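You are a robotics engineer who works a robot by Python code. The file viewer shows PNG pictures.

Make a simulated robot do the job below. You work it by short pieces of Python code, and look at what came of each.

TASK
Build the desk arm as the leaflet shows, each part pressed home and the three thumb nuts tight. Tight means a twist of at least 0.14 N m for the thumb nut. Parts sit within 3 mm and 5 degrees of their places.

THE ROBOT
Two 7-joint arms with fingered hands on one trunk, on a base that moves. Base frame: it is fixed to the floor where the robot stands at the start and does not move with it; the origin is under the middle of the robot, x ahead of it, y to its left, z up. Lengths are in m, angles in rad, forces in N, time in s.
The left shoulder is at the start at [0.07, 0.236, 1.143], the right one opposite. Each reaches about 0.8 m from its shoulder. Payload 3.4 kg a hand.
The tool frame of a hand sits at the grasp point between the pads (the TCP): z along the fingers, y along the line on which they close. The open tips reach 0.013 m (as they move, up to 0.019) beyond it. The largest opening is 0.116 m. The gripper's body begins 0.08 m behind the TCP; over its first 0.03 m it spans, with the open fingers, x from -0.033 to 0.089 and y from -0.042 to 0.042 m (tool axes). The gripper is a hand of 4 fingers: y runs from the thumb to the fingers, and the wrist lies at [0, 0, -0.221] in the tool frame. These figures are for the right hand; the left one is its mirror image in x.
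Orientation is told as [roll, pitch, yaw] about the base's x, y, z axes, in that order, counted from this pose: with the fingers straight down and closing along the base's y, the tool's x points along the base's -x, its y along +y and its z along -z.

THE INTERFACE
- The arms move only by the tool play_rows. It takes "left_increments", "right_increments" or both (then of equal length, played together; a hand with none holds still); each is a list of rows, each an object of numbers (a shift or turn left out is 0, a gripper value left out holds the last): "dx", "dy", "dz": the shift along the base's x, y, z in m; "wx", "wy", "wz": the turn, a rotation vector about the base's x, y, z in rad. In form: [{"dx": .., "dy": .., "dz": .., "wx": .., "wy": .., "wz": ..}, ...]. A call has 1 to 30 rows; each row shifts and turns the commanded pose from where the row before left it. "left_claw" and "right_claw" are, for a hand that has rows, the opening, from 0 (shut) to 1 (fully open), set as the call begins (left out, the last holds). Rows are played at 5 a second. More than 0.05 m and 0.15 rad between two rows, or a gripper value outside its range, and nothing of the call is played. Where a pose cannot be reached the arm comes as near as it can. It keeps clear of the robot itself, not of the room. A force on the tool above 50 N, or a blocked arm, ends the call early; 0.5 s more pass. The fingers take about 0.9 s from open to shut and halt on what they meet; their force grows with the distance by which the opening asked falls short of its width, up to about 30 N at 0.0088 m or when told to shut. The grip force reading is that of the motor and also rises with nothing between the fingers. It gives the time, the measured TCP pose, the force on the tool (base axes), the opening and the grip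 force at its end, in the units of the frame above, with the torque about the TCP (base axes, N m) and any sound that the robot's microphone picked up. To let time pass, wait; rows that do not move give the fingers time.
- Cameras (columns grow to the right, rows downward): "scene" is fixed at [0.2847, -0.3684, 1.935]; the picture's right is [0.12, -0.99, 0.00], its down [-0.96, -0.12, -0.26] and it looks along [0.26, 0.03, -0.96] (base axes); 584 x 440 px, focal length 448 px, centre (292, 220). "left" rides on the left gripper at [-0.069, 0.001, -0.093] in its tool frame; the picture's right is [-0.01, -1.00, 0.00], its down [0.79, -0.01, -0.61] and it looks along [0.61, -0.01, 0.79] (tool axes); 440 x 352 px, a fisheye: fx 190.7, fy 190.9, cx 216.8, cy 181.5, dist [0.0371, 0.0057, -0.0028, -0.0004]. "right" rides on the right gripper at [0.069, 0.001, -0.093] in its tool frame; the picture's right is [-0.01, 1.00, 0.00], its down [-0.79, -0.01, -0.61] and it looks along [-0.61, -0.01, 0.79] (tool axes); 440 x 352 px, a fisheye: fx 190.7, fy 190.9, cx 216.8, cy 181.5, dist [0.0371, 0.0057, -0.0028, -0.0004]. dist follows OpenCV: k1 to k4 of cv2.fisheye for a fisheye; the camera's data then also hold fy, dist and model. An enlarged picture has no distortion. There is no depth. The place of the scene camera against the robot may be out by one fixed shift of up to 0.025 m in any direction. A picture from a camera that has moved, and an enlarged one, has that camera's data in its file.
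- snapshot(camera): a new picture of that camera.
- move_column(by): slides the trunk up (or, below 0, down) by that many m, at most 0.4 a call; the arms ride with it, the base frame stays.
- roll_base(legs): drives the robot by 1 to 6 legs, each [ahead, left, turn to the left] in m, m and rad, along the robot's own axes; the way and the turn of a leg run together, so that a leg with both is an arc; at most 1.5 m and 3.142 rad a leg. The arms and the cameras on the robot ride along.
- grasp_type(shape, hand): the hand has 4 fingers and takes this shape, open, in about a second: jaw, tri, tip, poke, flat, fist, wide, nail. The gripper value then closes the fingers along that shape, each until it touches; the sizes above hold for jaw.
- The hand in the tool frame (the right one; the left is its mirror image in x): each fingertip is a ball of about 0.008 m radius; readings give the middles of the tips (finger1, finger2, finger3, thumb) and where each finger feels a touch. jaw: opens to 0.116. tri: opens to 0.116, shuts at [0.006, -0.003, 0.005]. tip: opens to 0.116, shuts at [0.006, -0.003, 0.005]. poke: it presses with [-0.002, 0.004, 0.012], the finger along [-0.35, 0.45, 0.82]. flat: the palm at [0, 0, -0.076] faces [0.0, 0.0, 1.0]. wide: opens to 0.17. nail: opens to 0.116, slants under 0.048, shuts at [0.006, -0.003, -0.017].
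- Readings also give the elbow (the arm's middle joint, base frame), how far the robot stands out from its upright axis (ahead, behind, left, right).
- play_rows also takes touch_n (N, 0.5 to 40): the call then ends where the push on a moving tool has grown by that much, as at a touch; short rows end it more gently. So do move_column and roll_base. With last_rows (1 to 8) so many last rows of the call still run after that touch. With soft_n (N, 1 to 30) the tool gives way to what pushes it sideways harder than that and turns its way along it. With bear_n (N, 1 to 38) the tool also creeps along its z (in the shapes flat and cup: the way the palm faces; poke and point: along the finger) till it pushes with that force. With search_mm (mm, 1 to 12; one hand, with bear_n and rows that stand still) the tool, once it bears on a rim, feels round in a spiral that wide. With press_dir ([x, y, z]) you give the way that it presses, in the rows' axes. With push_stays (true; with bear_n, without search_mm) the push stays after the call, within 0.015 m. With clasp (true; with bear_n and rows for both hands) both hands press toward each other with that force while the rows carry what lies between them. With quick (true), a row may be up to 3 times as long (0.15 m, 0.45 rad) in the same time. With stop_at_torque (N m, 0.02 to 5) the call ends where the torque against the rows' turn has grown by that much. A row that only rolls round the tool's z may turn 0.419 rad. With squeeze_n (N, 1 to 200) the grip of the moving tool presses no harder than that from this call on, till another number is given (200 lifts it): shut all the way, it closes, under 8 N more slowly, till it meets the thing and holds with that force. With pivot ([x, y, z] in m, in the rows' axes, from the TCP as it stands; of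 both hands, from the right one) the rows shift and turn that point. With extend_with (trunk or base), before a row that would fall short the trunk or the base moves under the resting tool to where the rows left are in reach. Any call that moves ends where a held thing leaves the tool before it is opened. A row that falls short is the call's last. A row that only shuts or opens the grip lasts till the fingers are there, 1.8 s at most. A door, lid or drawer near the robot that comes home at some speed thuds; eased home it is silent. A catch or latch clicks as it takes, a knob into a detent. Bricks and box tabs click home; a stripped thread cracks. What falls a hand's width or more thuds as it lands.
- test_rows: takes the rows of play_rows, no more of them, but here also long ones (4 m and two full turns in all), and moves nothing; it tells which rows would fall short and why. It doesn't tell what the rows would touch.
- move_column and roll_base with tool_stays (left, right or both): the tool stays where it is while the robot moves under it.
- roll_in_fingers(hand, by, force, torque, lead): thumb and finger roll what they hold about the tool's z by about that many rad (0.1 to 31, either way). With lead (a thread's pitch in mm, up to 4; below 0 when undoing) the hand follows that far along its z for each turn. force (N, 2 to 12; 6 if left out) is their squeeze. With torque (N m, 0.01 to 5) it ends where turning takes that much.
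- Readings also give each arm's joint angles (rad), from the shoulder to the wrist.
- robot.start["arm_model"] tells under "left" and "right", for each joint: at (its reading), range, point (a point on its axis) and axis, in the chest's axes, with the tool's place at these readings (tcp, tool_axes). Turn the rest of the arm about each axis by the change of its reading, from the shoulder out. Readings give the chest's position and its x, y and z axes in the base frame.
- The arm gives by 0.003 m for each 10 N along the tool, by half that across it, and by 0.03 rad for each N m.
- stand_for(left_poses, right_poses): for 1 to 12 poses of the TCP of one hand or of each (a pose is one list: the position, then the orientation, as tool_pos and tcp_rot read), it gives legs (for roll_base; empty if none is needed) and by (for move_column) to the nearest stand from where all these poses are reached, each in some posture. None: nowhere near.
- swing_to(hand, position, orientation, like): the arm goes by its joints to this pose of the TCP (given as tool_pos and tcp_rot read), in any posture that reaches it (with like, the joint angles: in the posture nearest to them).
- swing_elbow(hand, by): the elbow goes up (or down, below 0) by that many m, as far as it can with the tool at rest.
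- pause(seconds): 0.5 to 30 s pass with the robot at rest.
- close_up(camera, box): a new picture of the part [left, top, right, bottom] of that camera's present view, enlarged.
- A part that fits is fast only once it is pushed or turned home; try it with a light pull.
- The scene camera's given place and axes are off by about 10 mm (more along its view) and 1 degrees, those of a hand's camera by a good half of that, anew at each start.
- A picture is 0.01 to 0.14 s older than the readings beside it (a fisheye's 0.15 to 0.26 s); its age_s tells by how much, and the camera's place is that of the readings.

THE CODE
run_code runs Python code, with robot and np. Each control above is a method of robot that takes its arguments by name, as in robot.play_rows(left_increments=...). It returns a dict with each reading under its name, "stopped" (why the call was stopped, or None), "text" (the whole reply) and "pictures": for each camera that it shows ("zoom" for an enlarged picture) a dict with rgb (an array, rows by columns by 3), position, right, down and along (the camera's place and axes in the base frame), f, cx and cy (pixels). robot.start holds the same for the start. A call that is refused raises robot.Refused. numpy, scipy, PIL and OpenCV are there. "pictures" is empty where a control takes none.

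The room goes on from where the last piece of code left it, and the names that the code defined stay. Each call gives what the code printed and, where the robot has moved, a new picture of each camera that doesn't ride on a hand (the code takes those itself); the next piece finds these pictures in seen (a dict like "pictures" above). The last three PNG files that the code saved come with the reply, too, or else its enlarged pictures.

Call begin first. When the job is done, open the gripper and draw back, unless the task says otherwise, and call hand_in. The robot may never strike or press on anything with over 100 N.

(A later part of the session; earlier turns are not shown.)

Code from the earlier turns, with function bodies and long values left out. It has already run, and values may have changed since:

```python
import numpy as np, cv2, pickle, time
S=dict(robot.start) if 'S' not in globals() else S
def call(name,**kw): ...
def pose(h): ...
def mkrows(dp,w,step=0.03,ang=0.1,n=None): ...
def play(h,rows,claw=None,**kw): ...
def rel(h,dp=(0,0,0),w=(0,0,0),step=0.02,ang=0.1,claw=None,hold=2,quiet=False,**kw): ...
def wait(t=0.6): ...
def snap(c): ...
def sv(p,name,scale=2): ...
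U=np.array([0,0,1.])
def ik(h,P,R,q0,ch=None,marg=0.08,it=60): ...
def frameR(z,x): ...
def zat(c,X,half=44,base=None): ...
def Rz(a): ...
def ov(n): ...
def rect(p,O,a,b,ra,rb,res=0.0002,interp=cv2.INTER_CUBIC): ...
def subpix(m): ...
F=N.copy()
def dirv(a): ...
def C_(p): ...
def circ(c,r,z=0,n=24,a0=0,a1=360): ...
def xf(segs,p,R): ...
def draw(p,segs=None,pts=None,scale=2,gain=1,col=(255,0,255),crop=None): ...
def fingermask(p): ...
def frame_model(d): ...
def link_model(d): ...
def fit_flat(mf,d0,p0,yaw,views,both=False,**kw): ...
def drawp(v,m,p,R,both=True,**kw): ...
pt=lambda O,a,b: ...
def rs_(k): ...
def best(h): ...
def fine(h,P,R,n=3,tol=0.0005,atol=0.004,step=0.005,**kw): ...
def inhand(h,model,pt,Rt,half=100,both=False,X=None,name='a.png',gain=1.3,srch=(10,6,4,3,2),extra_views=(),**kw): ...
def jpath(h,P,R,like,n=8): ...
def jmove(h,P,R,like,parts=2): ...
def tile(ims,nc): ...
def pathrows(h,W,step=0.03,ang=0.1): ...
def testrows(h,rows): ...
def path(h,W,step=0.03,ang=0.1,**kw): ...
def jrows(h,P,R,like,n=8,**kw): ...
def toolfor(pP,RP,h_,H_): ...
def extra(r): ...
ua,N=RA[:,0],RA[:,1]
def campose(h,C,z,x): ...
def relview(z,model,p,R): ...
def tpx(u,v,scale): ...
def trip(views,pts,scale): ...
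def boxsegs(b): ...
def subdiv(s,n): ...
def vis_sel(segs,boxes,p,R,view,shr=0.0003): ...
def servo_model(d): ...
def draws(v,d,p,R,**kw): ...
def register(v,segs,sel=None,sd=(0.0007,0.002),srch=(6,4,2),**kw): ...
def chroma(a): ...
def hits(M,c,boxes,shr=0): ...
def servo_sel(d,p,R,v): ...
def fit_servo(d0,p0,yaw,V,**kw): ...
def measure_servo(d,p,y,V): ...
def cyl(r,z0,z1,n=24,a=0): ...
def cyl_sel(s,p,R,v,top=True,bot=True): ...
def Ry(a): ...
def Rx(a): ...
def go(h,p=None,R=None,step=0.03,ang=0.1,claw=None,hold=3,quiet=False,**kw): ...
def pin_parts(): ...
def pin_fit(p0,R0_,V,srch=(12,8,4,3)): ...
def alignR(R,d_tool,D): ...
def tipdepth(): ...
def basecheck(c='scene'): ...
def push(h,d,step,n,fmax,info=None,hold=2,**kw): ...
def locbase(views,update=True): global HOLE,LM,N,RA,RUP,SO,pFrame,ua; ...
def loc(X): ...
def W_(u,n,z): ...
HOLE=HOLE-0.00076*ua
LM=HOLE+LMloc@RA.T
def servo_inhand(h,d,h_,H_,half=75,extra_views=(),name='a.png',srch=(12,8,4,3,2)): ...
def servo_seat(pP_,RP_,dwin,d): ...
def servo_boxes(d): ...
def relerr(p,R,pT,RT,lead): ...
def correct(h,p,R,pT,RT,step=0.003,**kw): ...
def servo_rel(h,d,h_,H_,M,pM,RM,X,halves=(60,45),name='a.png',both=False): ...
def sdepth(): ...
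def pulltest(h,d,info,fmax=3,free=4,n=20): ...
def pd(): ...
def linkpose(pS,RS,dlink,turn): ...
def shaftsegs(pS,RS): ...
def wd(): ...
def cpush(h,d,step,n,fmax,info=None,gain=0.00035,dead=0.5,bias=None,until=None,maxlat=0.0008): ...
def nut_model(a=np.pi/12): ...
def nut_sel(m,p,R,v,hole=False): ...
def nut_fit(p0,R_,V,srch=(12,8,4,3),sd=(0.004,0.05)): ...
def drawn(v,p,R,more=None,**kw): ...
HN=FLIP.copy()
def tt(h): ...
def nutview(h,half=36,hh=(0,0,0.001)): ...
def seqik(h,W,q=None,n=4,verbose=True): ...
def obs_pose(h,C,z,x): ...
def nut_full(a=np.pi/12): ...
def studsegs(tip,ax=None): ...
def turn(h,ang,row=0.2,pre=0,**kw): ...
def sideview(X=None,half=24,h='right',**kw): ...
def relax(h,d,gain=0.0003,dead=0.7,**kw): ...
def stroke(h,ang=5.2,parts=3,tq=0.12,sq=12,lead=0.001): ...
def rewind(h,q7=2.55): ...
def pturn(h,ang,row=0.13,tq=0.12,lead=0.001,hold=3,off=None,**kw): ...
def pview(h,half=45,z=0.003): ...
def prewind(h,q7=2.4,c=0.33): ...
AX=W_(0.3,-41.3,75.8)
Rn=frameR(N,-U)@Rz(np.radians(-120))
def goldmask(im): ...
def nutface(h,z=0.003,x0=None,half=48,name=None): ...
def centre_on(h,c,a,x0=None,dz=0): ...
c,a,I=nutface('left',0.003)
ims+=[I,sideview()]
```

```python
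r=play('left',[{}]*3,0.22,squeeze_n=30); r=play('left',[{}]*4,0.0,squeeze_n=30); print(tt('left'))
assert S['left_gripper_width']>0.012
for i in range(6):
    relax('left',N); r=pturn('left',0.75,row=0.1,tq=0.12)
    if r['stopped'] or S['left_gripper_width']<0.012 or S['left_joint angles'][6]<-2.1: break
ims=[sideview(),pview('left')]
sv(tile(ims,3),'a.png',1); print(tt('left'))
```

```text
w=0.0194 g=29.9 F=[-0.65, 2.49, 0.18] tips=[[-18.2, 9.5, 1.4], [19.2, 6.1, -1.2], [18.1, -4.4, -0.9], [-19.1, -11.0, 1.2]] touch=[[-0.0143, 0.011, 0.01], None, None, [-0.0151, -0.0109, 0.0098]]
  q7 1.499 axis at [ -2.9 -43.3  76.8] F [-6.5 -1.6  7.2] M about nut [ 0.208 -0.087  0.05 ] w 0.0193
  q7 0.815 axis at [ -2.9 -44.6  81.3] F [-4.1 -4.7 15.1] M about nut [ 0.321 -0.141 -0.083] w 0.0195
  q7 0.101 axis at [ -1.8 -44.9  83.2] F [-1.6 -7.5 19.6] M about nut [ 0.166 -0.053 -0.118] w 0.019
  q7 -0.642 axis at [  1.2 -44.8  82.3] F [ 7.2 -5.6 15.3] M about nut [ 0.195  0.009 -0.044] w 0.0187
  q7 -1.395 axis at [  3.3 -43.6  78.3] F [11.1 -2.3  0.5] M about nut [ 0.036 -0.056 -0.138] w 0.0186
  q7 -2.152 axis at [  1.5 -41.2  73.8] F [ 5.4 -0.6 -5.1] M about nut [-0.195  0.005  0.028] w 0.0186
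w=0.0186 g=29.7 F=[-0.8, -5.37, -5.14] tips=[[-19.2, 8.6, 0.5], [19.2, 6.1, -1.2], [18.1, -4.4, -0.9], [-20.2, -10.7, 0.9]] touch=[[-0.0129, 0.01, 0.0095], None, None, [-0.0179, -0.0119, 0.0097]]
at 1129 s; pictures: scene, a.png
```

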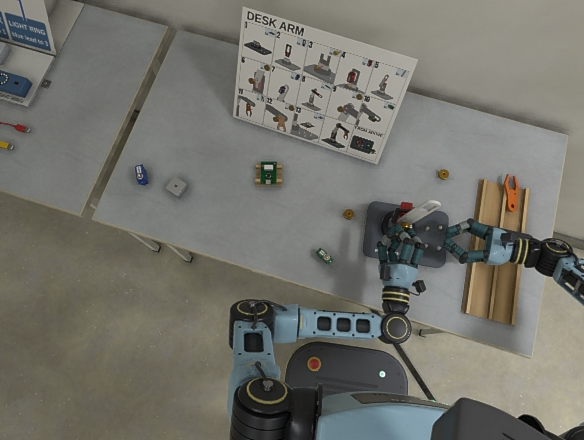

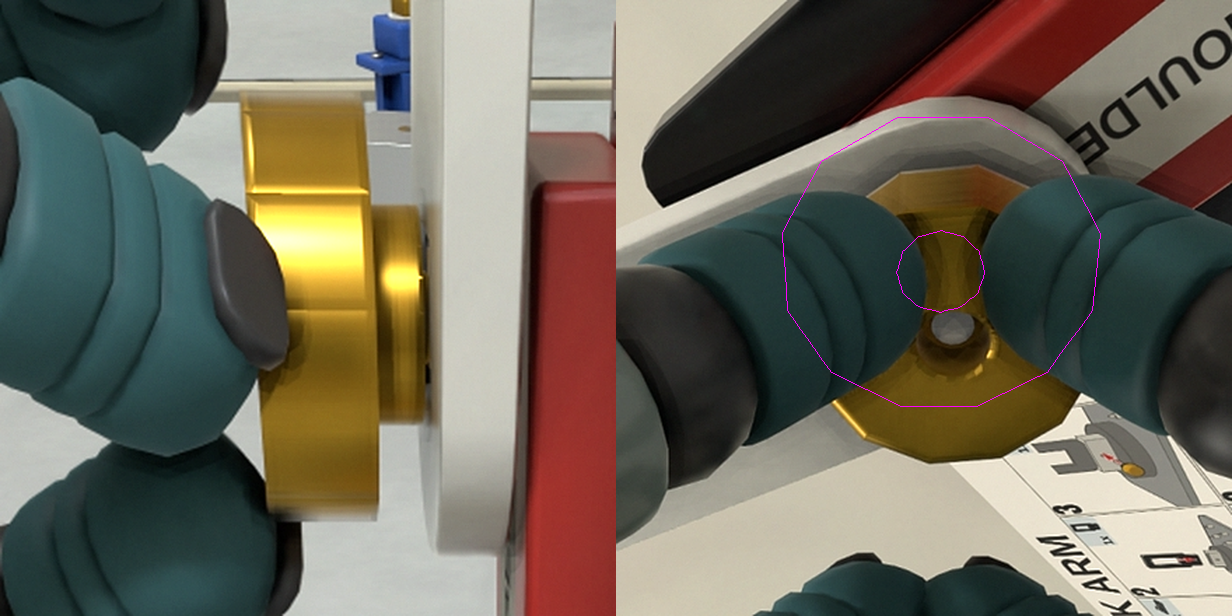

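```python
r=play('left',[{}]*4,0.33,squeeze_n=15); print(tt('left'),extra(r))
r=rel('left',-N*0.03,step=0.006,quiet=True); print(tt('left'),extra(r))
Rn=frameR(N,-U); path('left',[(W_(0,-95,100),frameR(N,-U)@Rz(np.radians(60))),(W_(0,-100,95),Rn)],0.015,0.12); wait(0.6)
basecheck('scene')
sv(tile([draw(zat('scene',HOLE,60),gain=1.5,scale=1.4),draw(snap('left'),gain=1.6,scale=1.75),sideview(),draw(snap('right'),gain=1.6,scale=1.75)],2),'a.png',1)
```

```text
w=0.0386 g=0.1 F=[0.09, -0.68, -0.75] tips=[[-18.7, 28.3, 6.1], [19.2, 27.0, 3.3], [18.6, -26.8, 4.6], [-18.8, -27.7, 5.4]] touch=None []
w=0.0386 g=0.1 F=[-0.1, 0.03, 0.39] tips=[[-18.3, 27.2, 5.4], [19.2, 27.0, 3.3], [18.6, -26.8, 4.6], [-18.8, -27.7, 5.4]] touch=None []
left p=[0.4939, -0.5935, 0.935] rpy=[-0.061, -1.57, 0.034] F=[-0.2, -0.4, 0.2] M=[-0.01, 0.0, -0.03] w=0.0386 g=0.0
   q [0.218, 0.269, -1.386, 1.89, 1.85, 1.407, -0.093] elbow [0.2236, -0.285, 0.9325]
base shift [array([-2.4, -0.4]), None, array([-2.3, -1.2])]
at 1138 s; pictures: scene, a.png
```

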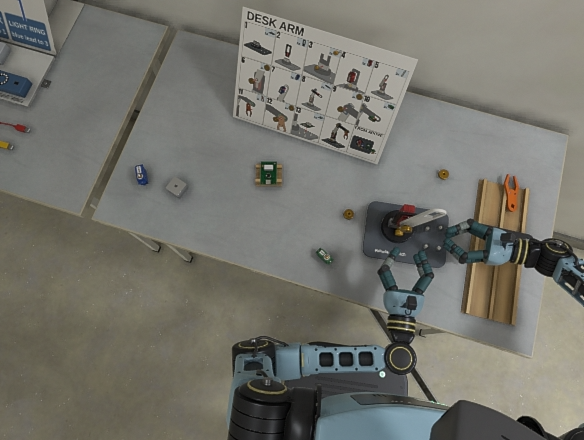

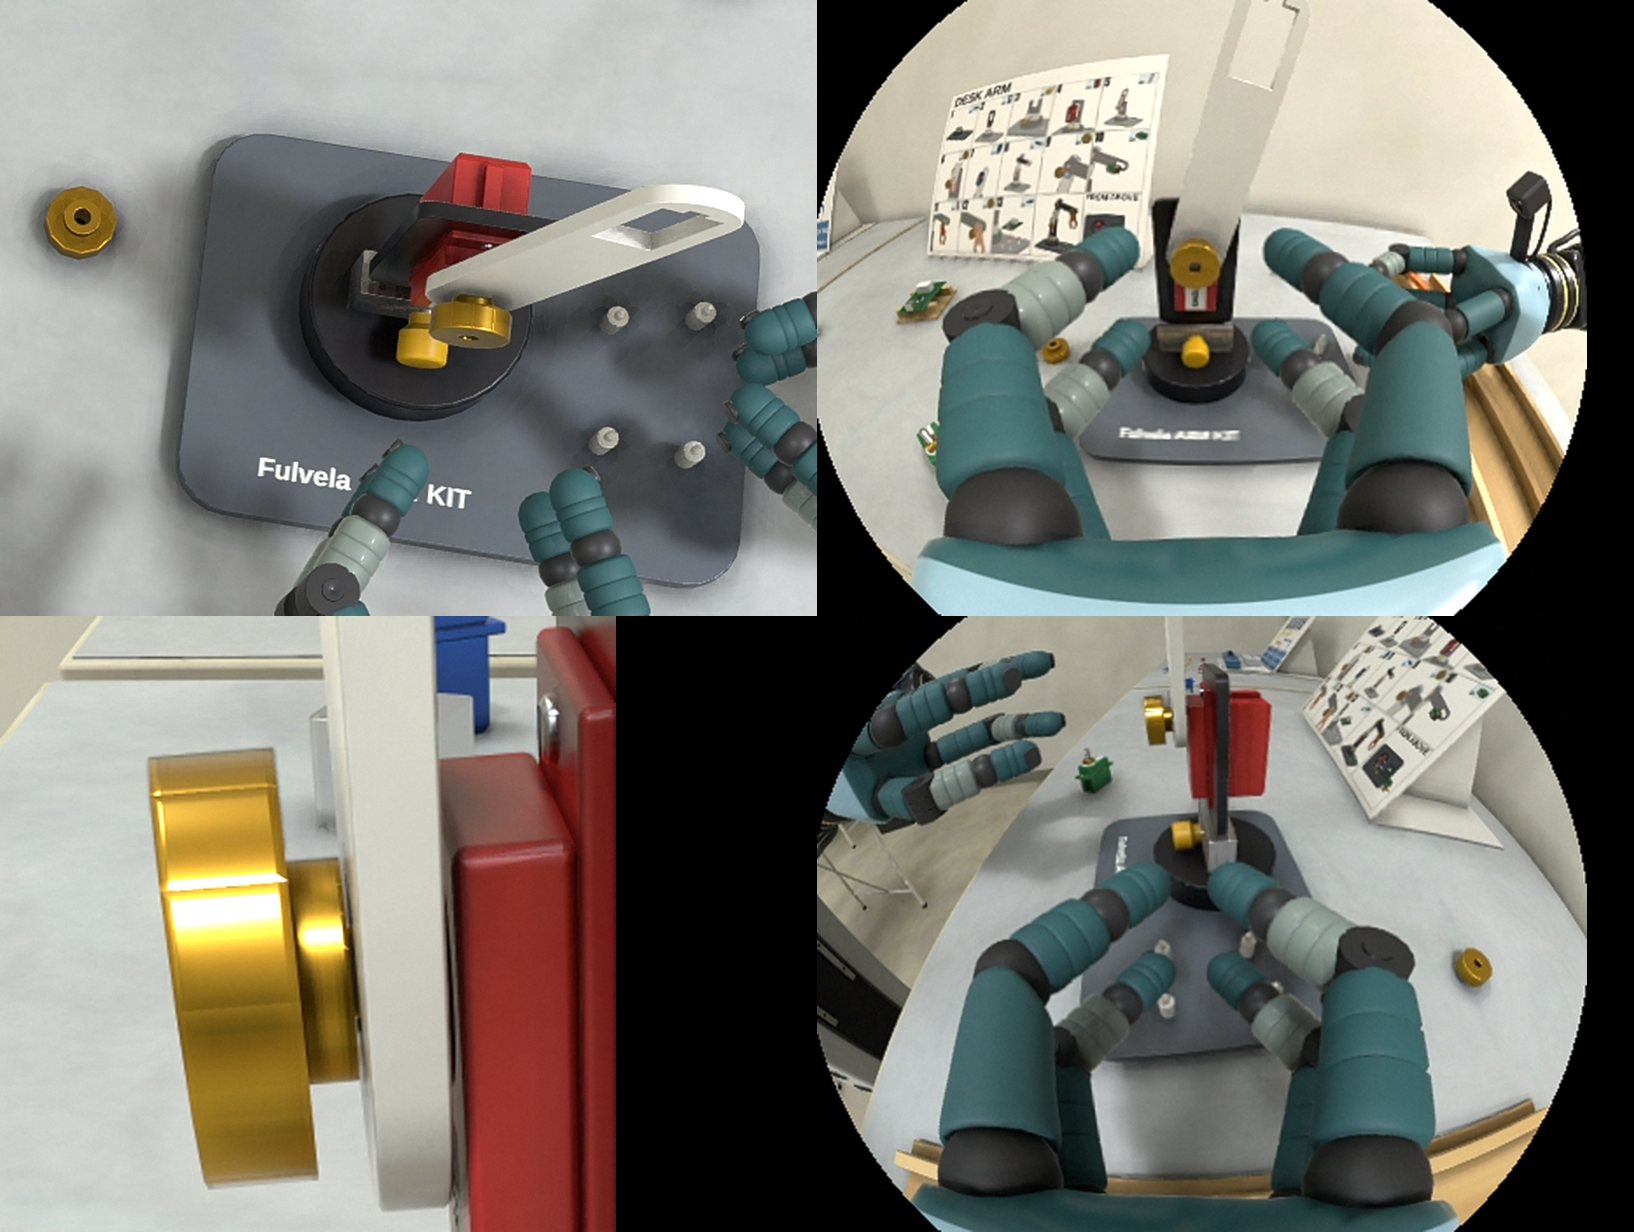

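```python
locbase([zat('left',LM[1],56),zat('left',LM[1],56)])
stud=W_(0.3,-32.6,76)
AX=W_(0.3,-40,75.8); Rn=frameR(N,-U)@Rz(np.radians(-100))
go('left',AX-Rn@[-0.019,0,0]-N*0.017,Rn,step=0.01,ang=0.12,claw=0.33)
c,a,I=nutface('left',0.019); ims=[I]
centre_on('left',c,a,dz=0.017)
c,a,I=nutface('left',0.002); ims+=[I,sideview()]
sv(tile(ims,3),'a.png',1); print(S['left_joint angles'],loc(best('left')[0]),S['left_mean force'])
```

```text
[[-1.4 -0.3 -1.5 -0.7 -1.6 -1.2]
 [-1.4 -0.3 -1.5 -0.7 -1.6 -1.2]]
turn deg -0.8072586271835573 shift [-1.517 -0.742]
left at [0.5374, -0.61, 0.9232] err [-0.4 -2.  -1.8] [-0.1  0.2  0. ] F [0.16, 0.05, 0.11] w 0.0386
nut at tool x,y -18.99 2.88 flat angle -13.5
nut at tool x,y -19.36 -0.41 flat angle 0.0
[0.175, 0.138, -1.169, 1.705, 1.819, 1.162, 1.897] [ 17.5 -39.5  82.7] [-0.16, -0.02, 0.09]
at 1144 s; pictures: scene, a.png
```

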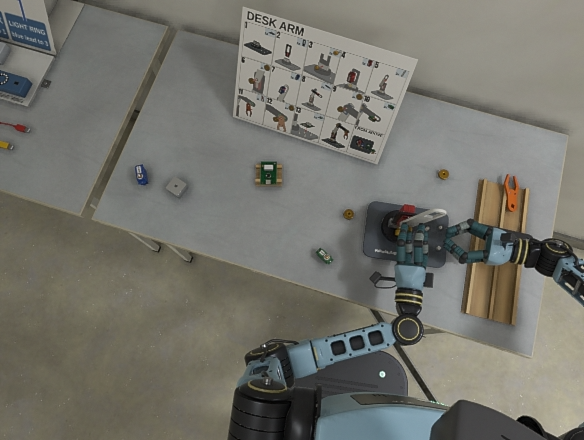

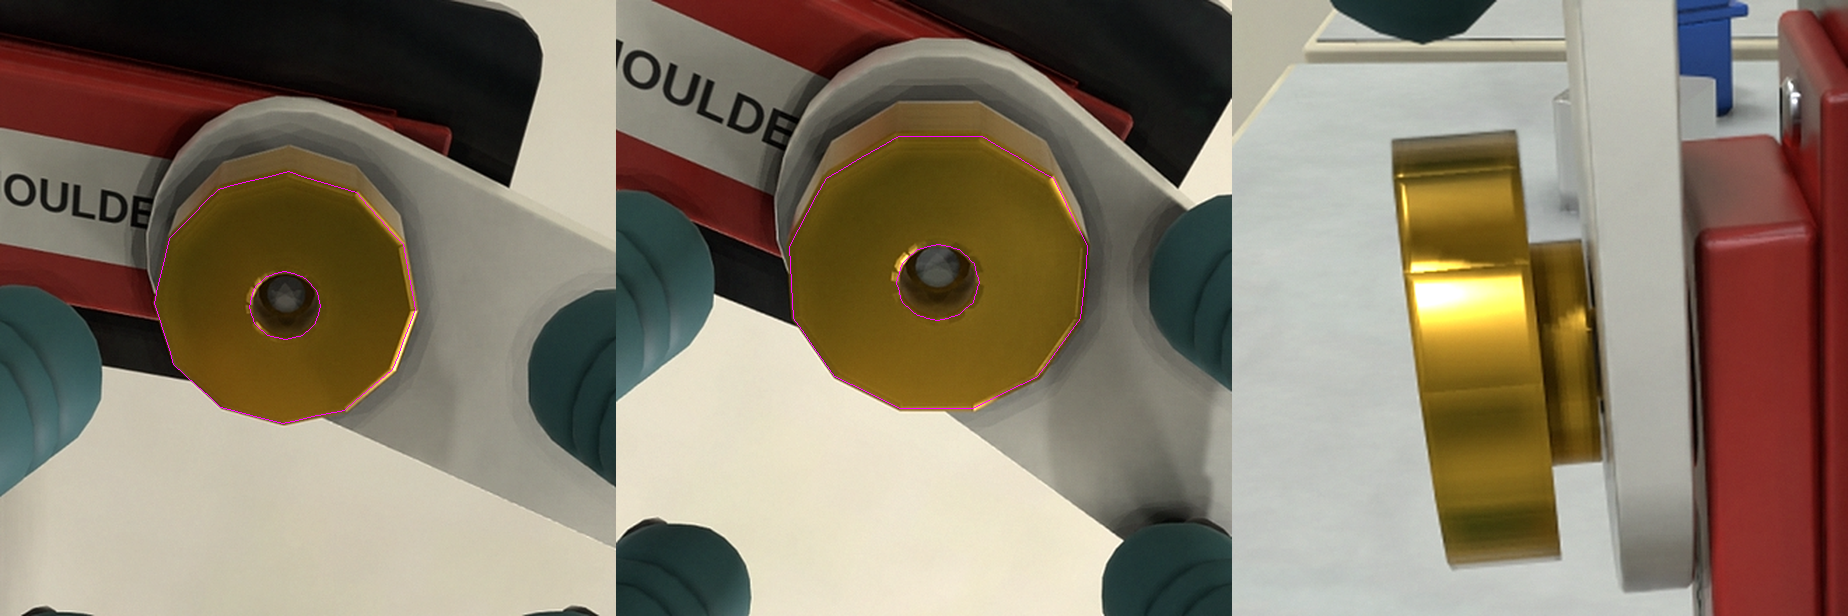

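```python
rel('left',N*0.0015,step=0.002,quiet=True,touch_n=3)
r=play('left',[{}]*3,0.22,squeeze_n=8); r=play('left',[{}]*4,0.0,squeeze_n=8); print(tt('left'))
rel('left',N*0.002,step=0.002,quiet=True,touch_n=3)
r=play('left',[{}]*4,0.0,squeeze_n=20); print(tt('left'))
relax('left',N)
ims=[sideview(),pview('left')]
sv(tile(ims,3),'a.png',1); print(tt('left'),loc(best('left')[0]))
print([call('pause',seconds=0.5)['left_moment'] for i in range(4)])
```

```text
w=0.0195 g=8.1 F=[-0.45, 0.09, 0.57] tips=[[-19.3, 17.9, 3.8], [19.0, 8.4, 0.6], [18.8, -6.0, 1.2], [-17.7, -19.3, 4.2]] touch=[[-0.0195, 0.0117, 0.0044], None, None, [-0.017, -0.0131, 0.0044]]
w=0.0189 g=19.9 F=[-1.25, -0.03, 2.55] tips=[[-19.6, 17.3, 4.6], [19.2, 6.7, 0.3], [18.7, -5.2, -0.8], [-17.2, -17.7, 4.5]] touch=[[-0.0186, 0.0121, 0.0042], None, None, [-0.0178, -0.0147, 0.0037]]
w=0.0189 g=19.7 F=[-0.74, -0.43, 2.26] tips=[[-19.6, 17.3, 4.6], [19.2, 6.7, 0.3], [18.7, -5.2, -0.8], [-17.2, -17.7, 4.5]] touch=[[-0.0192, 0.0118, 0.004], None, None, [-0.0187, -0.0142, 0.0045]] [ 18.2 -37.1  83. ]
[[0.04, -0.01, 0.04], [-0.03, 0.01, 0.02], [0.09, 0.01, 0.01], [-0.02, 0.04, 0.02]]
at 1151 s; pictures: scene, a.png
```

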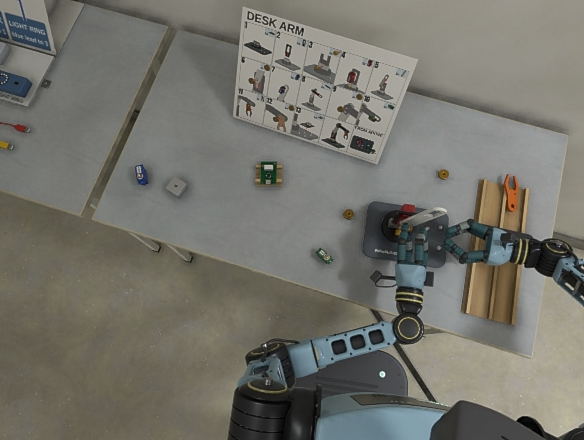

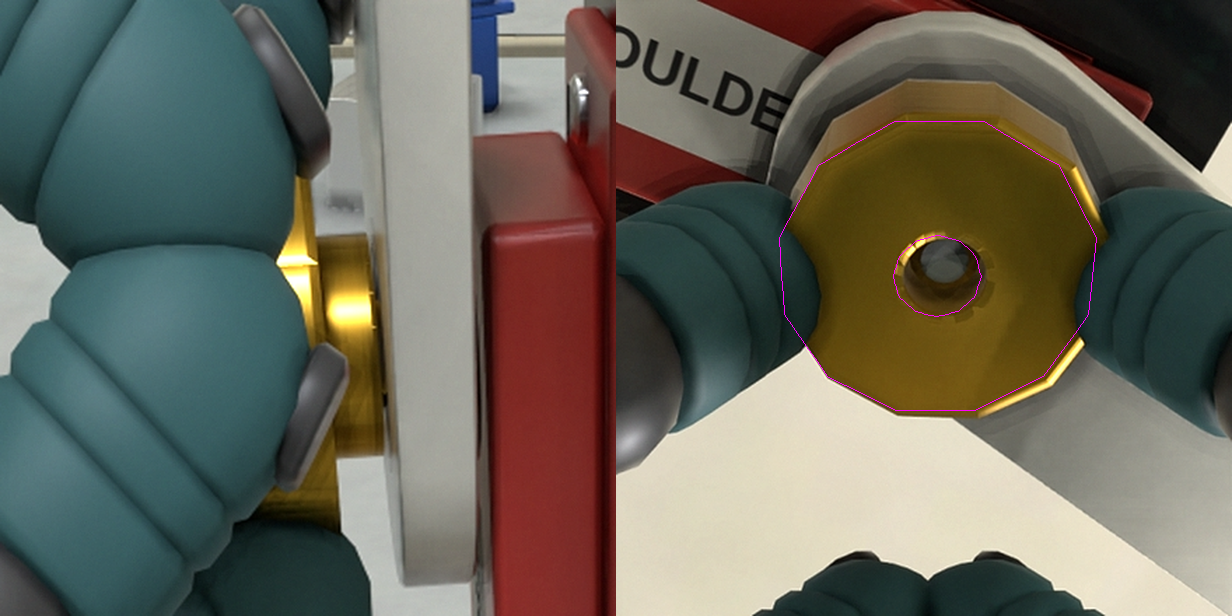

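```python
def torq(h,n=4):
    off=np.array([-0.019 if h=='left' else 0.019,0,0]); o=[]
    for i in range(n):
        r=play(h,[{}]); tR=pose(h)[1]; o.append(np.dot(N,np.array(S[h+'_moment'])-np.cross(tR@off,np.array(S.get(h+'_mean force',S[h+'_wrist_force'])))))
    print('   torque',np.round(o,2),'mean %.3f'%np.mean(o)); return -np.mean(o)
def okhold(h):
    T=S.get(h+'_touch'); f=np.linalg.norm(S.get(h+'_mean force',S[h+'_wrist_force']))
    return f<6 and S[h+'_gripper_width']>0.012 and (T is None or all(t is None or t[2]<0.008 for t in T))
for i in range(8):
    relax('left',N); r=pturn('left',0.35,row=0.09,tq=0.15); t=torq('left',3)
    if r['stopped'] or not okhold('left') or t>0.12: break
ims=[sideview(),pview('left')]
sv(tile(ims,3),'a.png',1); print(tt('left'),loc(best('left')[0]))
```

```text
q7 1.574 axis at [  0.7 -36.2  76.2] F [ 0.2 -0.1  0.2] M about nut [-0.037 -0.065 -0.002] w 0.0189
   torque [-0.01 -0.02  0.03] mean 0.000
  q7 1.257 axis at [ -0.5 -36.8  76.3] F [0.4 0.3 0.2] M about nut [-0.026 -0.057 -0.004] w 0.0189
   torque [-0.03 -0.06 -0.04] mean -0.042
  q7 0.929 axis at [ -0.6 -36.3  76.1] F [0.7 0.5 0.3] M about nut [-0.05  -0.095 -0.012] w 0.0188
   torque [-0.1 -0.1 -0.1] mean -0.099
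  q7 0.614 axis at [  0.7 -36.1  75.7] F [2.8 0.2 0.1] M about nut [ 0.023 -0.254 -0.028] w 0.0187
   torque [-0.22 -0.2  -0.15] mean -0.191
w=0.0182 g=20.2 F=[0.83, -2.34, 0.48] tips=[[-19.6, 17.3, 4.6], [19.2, 6.7, 0.3], [18.7, -5.2, -0.8], [-19.0, -18.7, 4.1]] touch=[[-0.0195, 0.0118, 0.0044], None, None, [-0.0173, -0.0142, 0.0044]] [ 11.5 -35.7  60.2]
at 1165 s; pictures: scene, a.png
```

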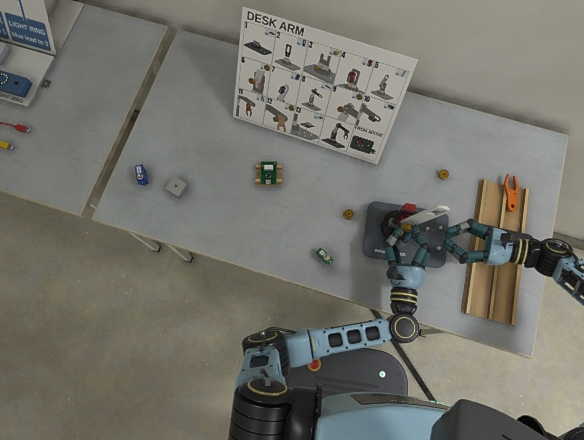

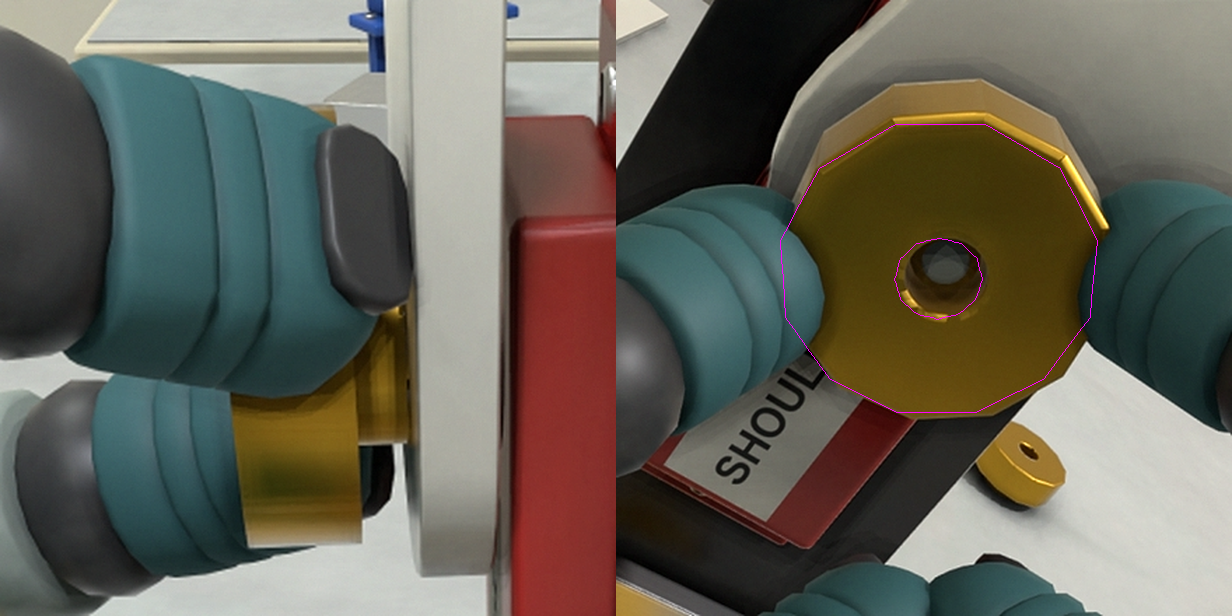

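```python
relax('left',N); t=torq('left',4)
r=pturn('left',0.08,row=0.08,tq=None); t=torq('left',6)
r=play('left',[{}]*4,0.33); t0=torq('left',6); print('net',t-t0)
r=rel('left',-N*0.03,step=0.006,quiet=True)
ims=[sideview(),draw(zat('right',HOLE-N*0.012,24),gain=1.8,scale=1.4),draw(zat('left',HOLE+U*0.08,110),gain=1.6,scale=1.4)]
sv(tile(ims,3),'a.png',1)
```

```text
torque [-0.23 -0.19 -0.21 -0.21] mean -0.209
  q7 0.536 axis at [  1.1 -35.1  75.9] F [2.9 0.6 0. ] M about nut [ 0.031 -0.277 -0.034] w 0.0188
   torque [-0.28 -0.25 -0.27 -0.28 -0.28 -0.23] mean -0.266
   torque [-0.01  0.02 -0.02  0.01 -0.03 -0.01] mean -0.006
net 0.25972989693150833
at 1180 s; pictures: scene, a.png
```

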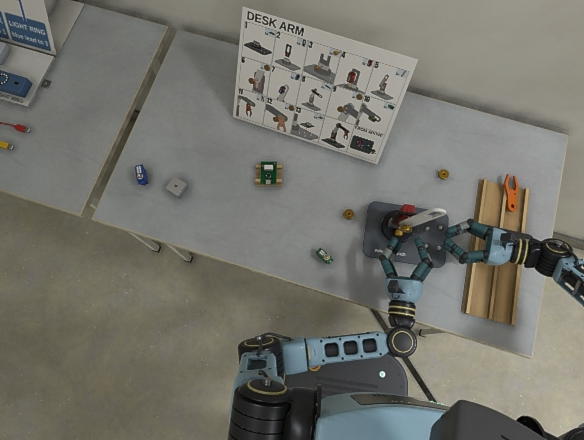

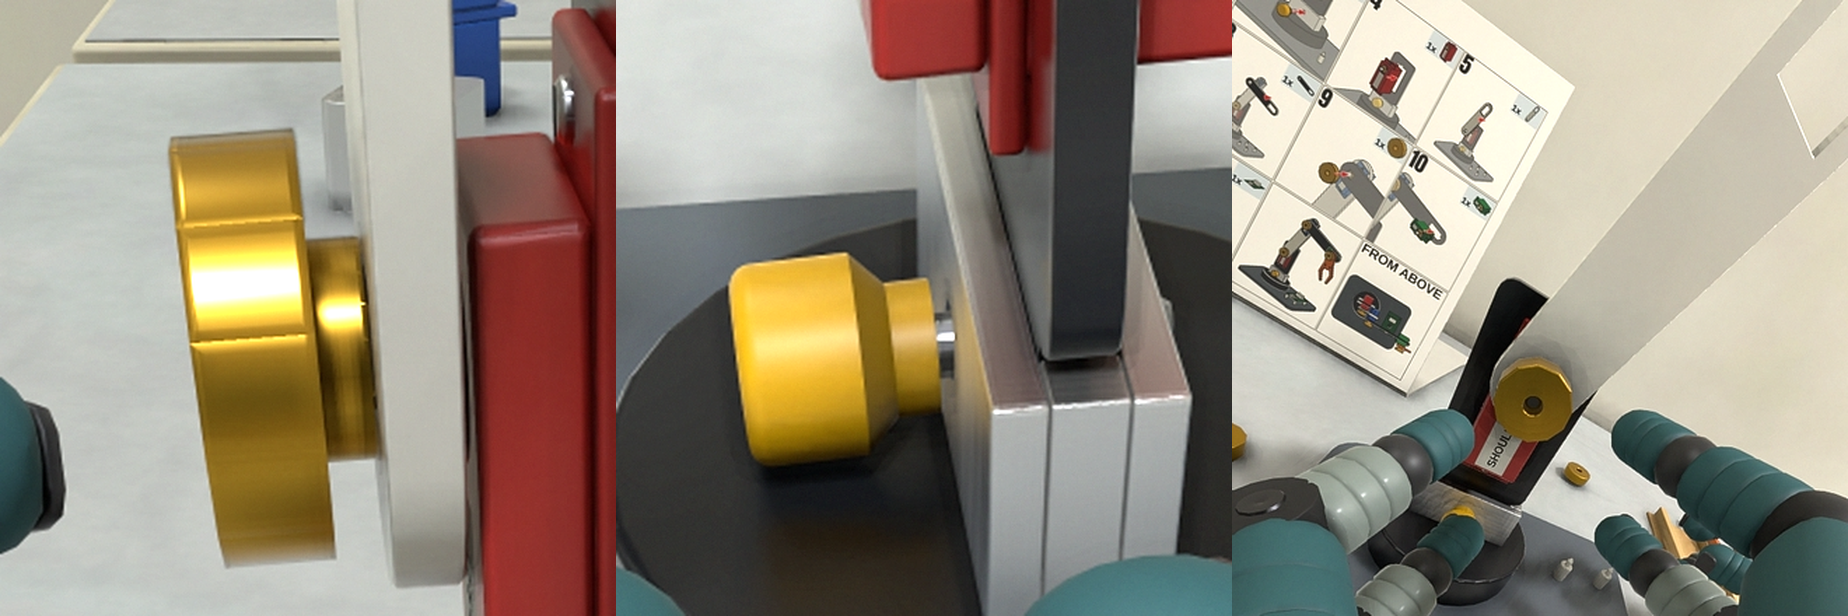

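```python
def tiltR(az,el,h='left'):
    z=dirv(az)*np.cos(np.radians(el))-U*np.sin(np.radians(el)); up=dirv(az)*np.sin(np.radians(el))+U*np.cos(np.radians(el))
    return frameR(z,-up if h=='left' else up)
n2=np.array([0.6165,-0.4666,0.8098])
W1=[(np.array([0.50,-0.56,0.93]),frameR(dirv(-10),-U)),(np.array([0.53,-0.48,0.93]),tiltR(-35,8)),(n2-dirv(-60)*0.045+[0,0,0.06],tiltR(-60,15))]
q=seqik('left',W1); print(testrows('left',pathrows('left',W1)))
for az in(-45,-60,-75,-90):
    print(az); seqik('left',W1+[(n2+[0,0,0.02],tiltR(az,15))],verbose=False)
    qq=q.copy()
    for el in (15,30,45,60,75,95):
        R=tiltR(az,el); qq,e=ik('left',n2+[0,0.0 if el<20 else 0.08,0.01]-R@[0.019,0,0.0045],R,qq); print('   ',el,qq.round(2),round(e,4))
```

```text
[ 0.5  -0.56  0.93] z [ 0.98 -0.2   0.  ] q [ 0.26  0.52 -1.39  2.04  1.92  1.23  0.  ] e0.0000 wr [ 0.28 -0.52  0.93] el [ 0.23 -0.22  0.96]
[ 0.53 -0.48  0.93] z [ 0.8  -0.59 -0.14] q [ 0.44  1.13 -1.31  2.22  2.06  0.57  0.35] e0.0000 wr [ 0.35 -0.35  0.96] el [ 0.23 -0.09  1.07]
[ 0.595 -0.427  0.87 ] z [ 0.46 -0.85 -0.26] q [ 1.1   1.07 -1.85  1.62  0.51  0.5   2.16] e0.0000 wr [ 0.49 -0.24  0.93] el [ 0.3  -0.1   1.12]
every row is in reach
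left fingertips at the last pose, as now bent (base frame): [[0.623, -0.423, 0.887], [0.618, -0.414, 0.85], [0.571, -0.439, 0.851], [0.574, -0.449, 0.886]]
-45
    15 [ 0.56  0.91 -1.26  1.65  0.98  0.18  1.5 ] 0.0
    30 [ 1.19  1.09 -1.91  1.72  1.08  0.1   1.72] 0.0
    45 [ 1.48  1.   -2.11  1.75  1.26 -0.19  1.72] 0.0
    60 [ 1.61  0.85 -2.18  1.68  1.48 -0.47  1.66] 0.0
    75 [ 1.64  0.66 -2.17  1.52  1.66 -0.76  1.6 ] 0.0
    95 [ 1.59  0.36 -2.16  1.14  1.85 -1.14  1.49] 0.0
-60
    15 [ 1.03  0.88 -1.81  1.45  0.56  0.49  2.1 ] 0.0001
    30 [ 1.41  0.99 -2.17  1.52  0.31  0.42  2.48] 0.0
    45 [ 1.72  0.82 -2.49  1.59  0.07  0.27  2.92] 0.0024
    60 [ 1.66  0.74 -2.49  1.52  0.06  0.21  2.92] 0.0692
    75 [ 1.59  0.68 -2.49  1.46  0.04  0.16  2.92] 0.1373
    95 [ 1.48  0.57 -2.49  1.1  -0.11  0.47  2.92] 0.2285
-75
    15 [ 1.17  0.74 -1.98  1.17  0.33  0.83  2.36] 0.0
    30 [ 1.42  0.86 -2.2   1.27  0.13  0.76  2.59] 0.0
    45 [ 1.67  0.77 -2.43  1.4  -0.06  0.57  2.89] 0.0
    60 [ 1.66  0.66 -2.49  1.32 -0.12  0.56  2.92] 0.0538
    75 [ 1.59  0.56 -2.49  1.12 -0.2   0.67  2.92] 0.1164
    95 [ 1.27  0.11 -2.49  0.11 -0.44  1.3   2.92] 0.1714
-90
    15 [ 1.17  0.51 -2.05  0.75  0.22  1.23  2.47] 0.0
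    30 [ 1.37  0.68 -2.21  0.94  0.05  1.12  2.57] 0.0
    45 [ 1.59  0.67 -2.37  1.17 -0.13  0.87  2.77] 0.0
    60 [ 1.68  0.57 -2.49  1.21 -0.26  0.78  2.92] 0.024
    75 [ 1.61  0.45 -2.49  1.   -0.36  0.88  2.92] 0.0807
    95 [ 1.3   0.02 -2.49  0.11 -0.58  1.34  2.92] 0.1254
at 1180 s; pictures: scene
```

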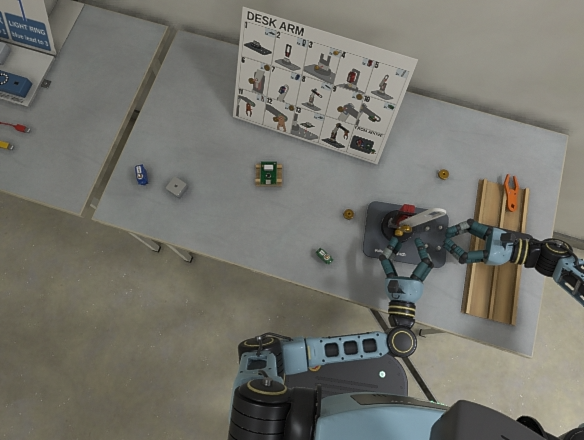

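```python
r=path('left',W1,0.02,0.08); wait(0.5)
def nutflat(h,X,half=40):
    """centre and flat direction (deg, world) of a nut's face at height X[2]"""
    v=zat(h,X,half); q=C_(v); res=0.0001; e=0.022; O=np.array(X)
    im=rect(q,O,np.array([1.,0,0]),np.array([0,1.,0]),(-e,e),(-e,e),res); g=goldmask(im).astype(np.float32); g[fingermask({'rgb':im})]=0.5
    cam=q['position']-O; ca=np.arctan2(cam[1],cam[0]); out=[]
    A,B=np.meshgrid(np.arange(-0.0148,0.01481,res),np.arange(0.0148,-0.01481,-res)); th=np.arctan2(B,A); rr=np.hypot(A,B); w=np.where(np.cos(th-ca)<0.25,1,0.0)
    for a in np.arange(-15,15,1.5):
        d=rr*np.cos((th-np.radians(a)+np.pi/12)%(np.pi/6)-np.pi/12)-0.01275
        x,y,s=subpix(cv2.matchTemplate(g-0.5,(-d/0.0005*np.exp(-0.5*(d/0.0005)**2)*w).astype(np.float32),cv2.TM_CCORR)); out.append((s,a,O[0]-e+(x+148)*res,O[1]+e-(y+148)*res))
    s,a,x,y=max(out); c=np.array([x,y,O[2]]); print('nut',c,'flats at',a)
    return c,a,draw(v,xf(np.concatenate([cyl(.0132,0,0,12,np.pi/12+np.radians(a))[:12],circ((0,0),.0036,0,12)]),c,np.eye(3)),gain=1.6,scale=1.4)
c,a,I=nutflat('left',n2-[0,0,0.0005],28); c2,a2,I2=nutflat('scene',n2,20)
sv(tile([I,I2,draw(snap('left'),gain=1.6,scale=1.4)],3),'a.png',1); print(dirv(0),F)
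```

```text
left p=[0.5949, -0.4281, 0.8697] rpy=[-0.004, -1.31, -1.063] F=[-0.2, -0.3, 0.1] M=[0.01, -0.03, -0.03] w=0.0386 g=0.1
   q [1.098, 1.077, -1.847, 1.641, 0.524, 0.492, 2.135] elbow [0.2959, -0.1, 1.1219]
nut [ 0.6176 -0.4682  0.8093] flats at -10.5
nut [ 0.6173 -0.4688  0.8098] flats at -10.5
[ 0.9997 -0.0232  0.    ] [ 0.9997 -0.0232  0.    ]
at 1186 s; pictures: scene
```

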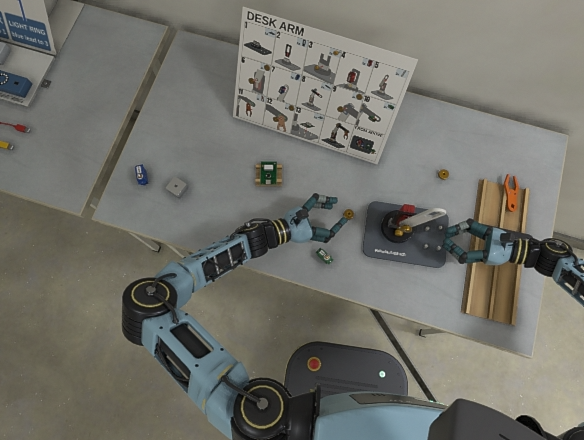

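```python
n2=np.array([0.6175,-0.4684,0.8098]); az=-69.2; Rt=tiltR(az,15); FAR=np.array([0.019,0,0.0045])
Pk=np.array([n2[0],n2[1],0.809])-Rt@FAR
q1=seqik('left',[(Pk+[0,0,0.012],Rt),(Pk,Rt)])
n2b=np.array([0.60,-0.37,0.8138]); Rm_=tiltR(-42,20); Pm_=n2b+[0,0,0.035]-Rm_@FAR
q2=seqik('left',[(Pk+[0,0,0.025],Rt),(Pm_,Rm_)],q=q1,n=8)
qq=q2
for el in (30,40,50,60,75,96):
    R=tiltR(-42,el); qq,e=ik('left',n2b+[0,0,0.02]-R@FAR,R,qq); print('   ',el,qq.round(2),round(e,4))
r=path('left',[(Pk+[0,0,0.03]-dirv(az)*0.01,Rt),(Pk+[0,0,0.010],Rt)],0.012,0.06,claw=0.31); wait(0.5)
tp,tR=best('left'); print('ball centre',tp+tR@FAR)
sv(tile([draw(zat('left',n2,50),circ(n2,0.0128,n2[2]),pts=[tp+tR@(FAR+[0,0.026,0]),tp+tR@(FAR-[0,0.026,0])],gain=1.8,scale=1.5),draw(zat('scene',n2,40),gain=1.5,scale=1.5)],2),'b.png',1)
```

```text
[ 0.618 -0.469  0.841] z [ 0.32 -0.91 -0.26] q [ 1.15  0.79 -1.95  1.3   0.41  0.68  2.28] e0.0000 wr [ 0.55 -0.27  0.9 ] el [ 0.35 -0.15  1.1 ]
[ 0.618 -0.469  0.829] z [ 0.32 -0.91 -0.26] q [ 1.12  0.76 -1.94  1.25  0.42  0.71  2.27] e0.0000 wr [ 0.55 -0.27  0.89] el [ 0.35 -0.16  1.09]
[ 0.618 -0.469  0.854] z [ 0.32 -0.91 -0.26] q [ 1.18  0.82 -1.95  1.35  0.41  0.66  2.3 ] e0.0000 wr [ 0.55 -0.27  0.91] el [ 0.35 -0.15  1.11]
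[ 0.602 -0.372  0.868] z [ 0.68 -0.64 -0.34] q [ 0.72  1.23 -1.41  1.82  0.96  0.2   1.69] e0.0000 wr [ 0.45 -0.23  0.94] el [ 0.24 -0.08  1.11]
    30 [ 0.86  1.21 -1.51  1.84  0.97 -0.02  1.73] 0.0
    40 [ 1.07  1.19 -1.65  1.87  1.07 -0.25  1.72] 0.0
    50 [ 1.18  1.12 -1.67  1.85  1.17 -0.49  1.7 ] 0.0001
    60 [ 1.25  1.03 -1.67  1.79  1.25 -0.72  1.69] 0.0
    75 [ 1.33  0.85 -1.69  1.64  1.36 -1.03  1.67] 0.0
    96 [ 1.38  0.54 -1.74  1.27  1.49 -1.38  1.59] 0.0
left p=[0.6173, -0.4687, 0.8384] rpy=[-0.013, -1.307, -1.224] F=[0.6, -0.4, -0.3] M=[-0.02, 0.01, 0.01] w=0.0353 g=0.3
   q [1.14, 0.803, -1.939, 1.304, 0.4, 0.688, 2.288] elbow [0.3468, -0.1546, 1.1028]
ball centre [ 0.6172 -0.4689  0.8194]
at 1188 s; pictures: scene, b.png
```

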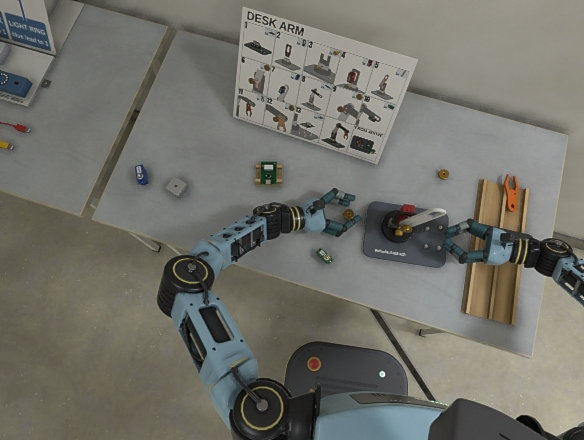

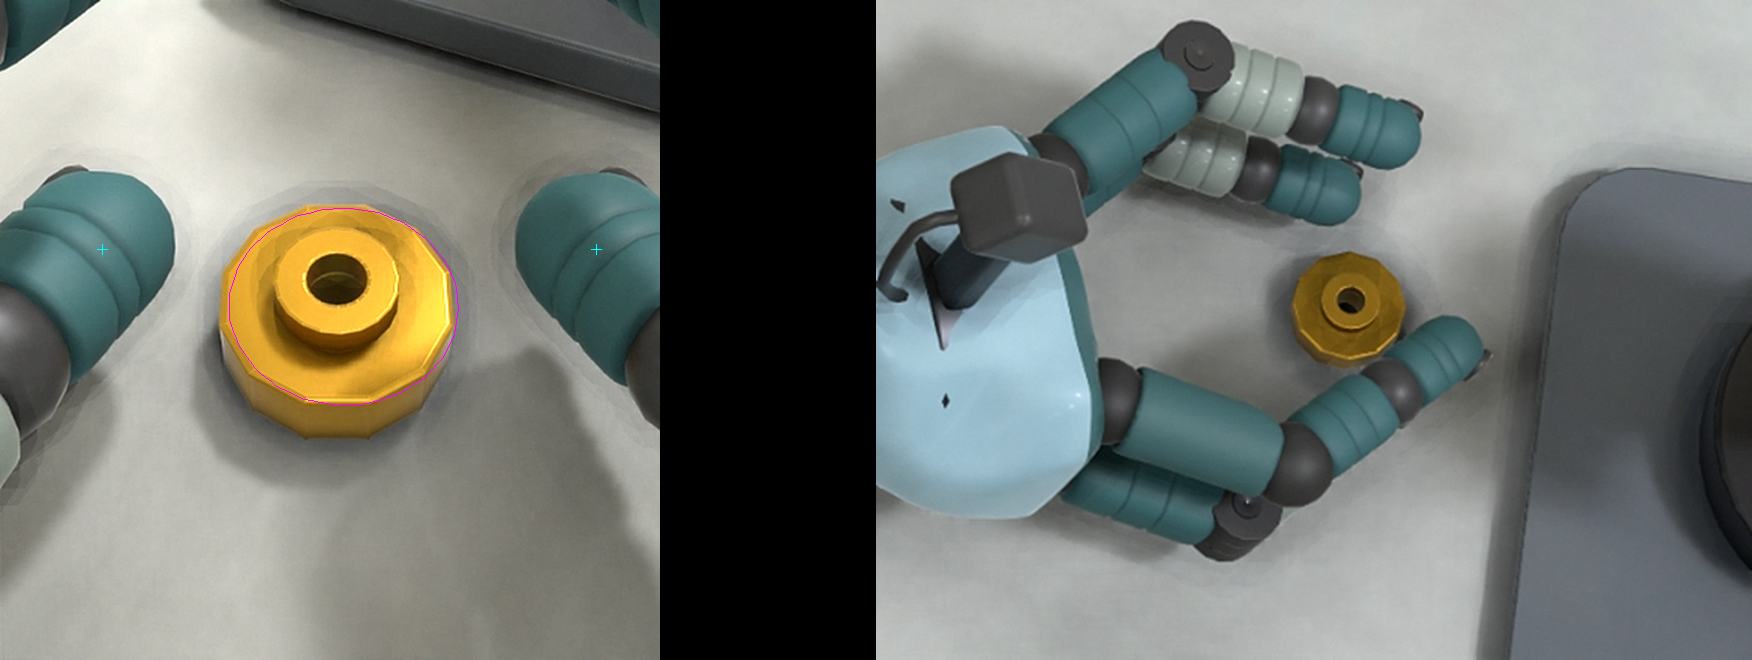

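```python
rel('left',tR@[0,0.0009,0]-U*0.007,step=0.003,quiet=True,touch_n=3)
r=push('left',-U,0.0012,6,1.5,info=lambda:(best('left')[0]+best('left')[1]@FAR).round(4),hold=3)
tp,tR=best('left'); c,a,I=nutflat('left',n2-[0,0,0.0005],40); tp,tR=best('left'); print(tR.T@(c-tp-tR@FAR)*1000,'along',np.dot(c-tp-tR@FAR,dirv(az))*1000)
sv(I,'c.png',1.3); print(tt('left'))
```

```text
0 [ 0.6176 -0.468   0.8112] F [-0.1  0.1  0. ] M [-0.01, 0.02, -0.01]
   1 [ 0.6169 -0.4674  0.8094] F [ 0.2  0.1 -0.2] M [0.01, 0.01, -0.01]
   2 [ 0.6183 -0.469   0.8092] F [-0.2  0.5  0.1] M [0.01, 0.02, 0.03]
   3 [ 0.6185 -0.4684  0.8083] F [0.1 0.2 0.2] M [0.0, -0.02, 0.02]
   4 [ 0.6182 -0.468   0.8075] F [-0.  -0.1  2.3] M [-0.02, -0.03, 0.0]
nut [ 0.6181 -0.4688  0.8093] flats at -10.5
[-1.9576 -0.3401  0.2343] along 0.7353499100836379
w=0.0358 g=0.0 F=[-0.06, 0.03, 2.26] tips=[[-18.6, 25.8, 5.1], [18.9, 26.0, 4.7], [17.8, -25.8, 3.8], [-18.9, -26.7, 4.5]] touch=[None, [0.0246, 0.0268, 0.0086], [0.0244, -0.0256, 0.0054], None]
at 1195 s; pictures: scene, c.png
```

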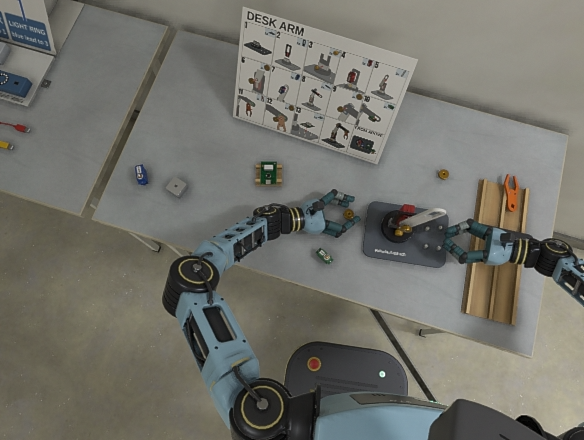

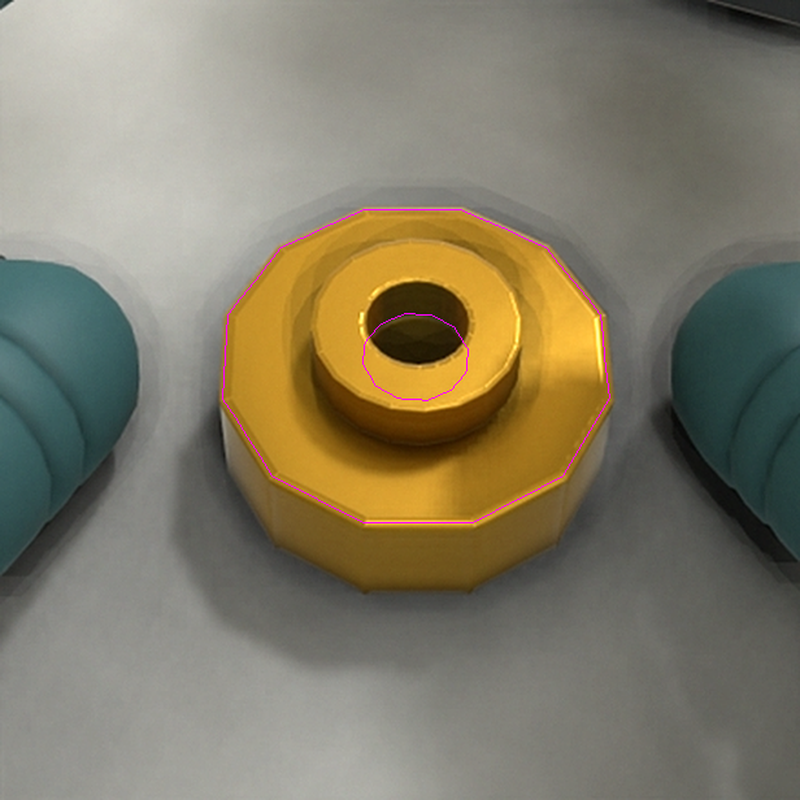

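```python
rel('left',dirv(az)*0.0009+U*0.0002,step=0.003,quiet=True)
r=play('left',[{}]*3,0.23,squeeze_n=6); r=play('left',[{}]*5,0.0,squeeze_n=6); print(tt('left'),extra(r))
ims=[draw(zat('left',n2,45),gain=1.6,scale=1.4)]
r=rel('left',U*0.008,step=0.004,quiet=True); print(tt('left'),extra(r))
ims.append(draw(zat('left',n2+U*0.008,45),gain=1.6,scale=1.4)); sv(tile(ims,2),'a.png',1)
```

```text
w=0.0057 g=6.4 F=[0.25, 0.05, 2.54] tips=[[-18.4, 6.1, 4.2], [19.2, 18.1, 4.8], [19.4, -17.0, 5.3], [-18.5, -6.0, 3.7]] touch=[None, [0.02, 0.0145, 0.0065], [0.0203, -0.0118, 0.005], None] []
w=0.0057 g=5.7 F=[-0.25, 0.28, 0.72] tips=[[-18.4, 6.1, 4.2], [19.2, 18.1, 4.8], [19.4, -17.0, 5.3], [-18.5, -6.0, 3.7]] touch=[None, [0.0185, 0.0134, 0.0056], [0.0195, -0.0119, 0.0054], None] []
at 1200 s; pictures: scene, a.png
```

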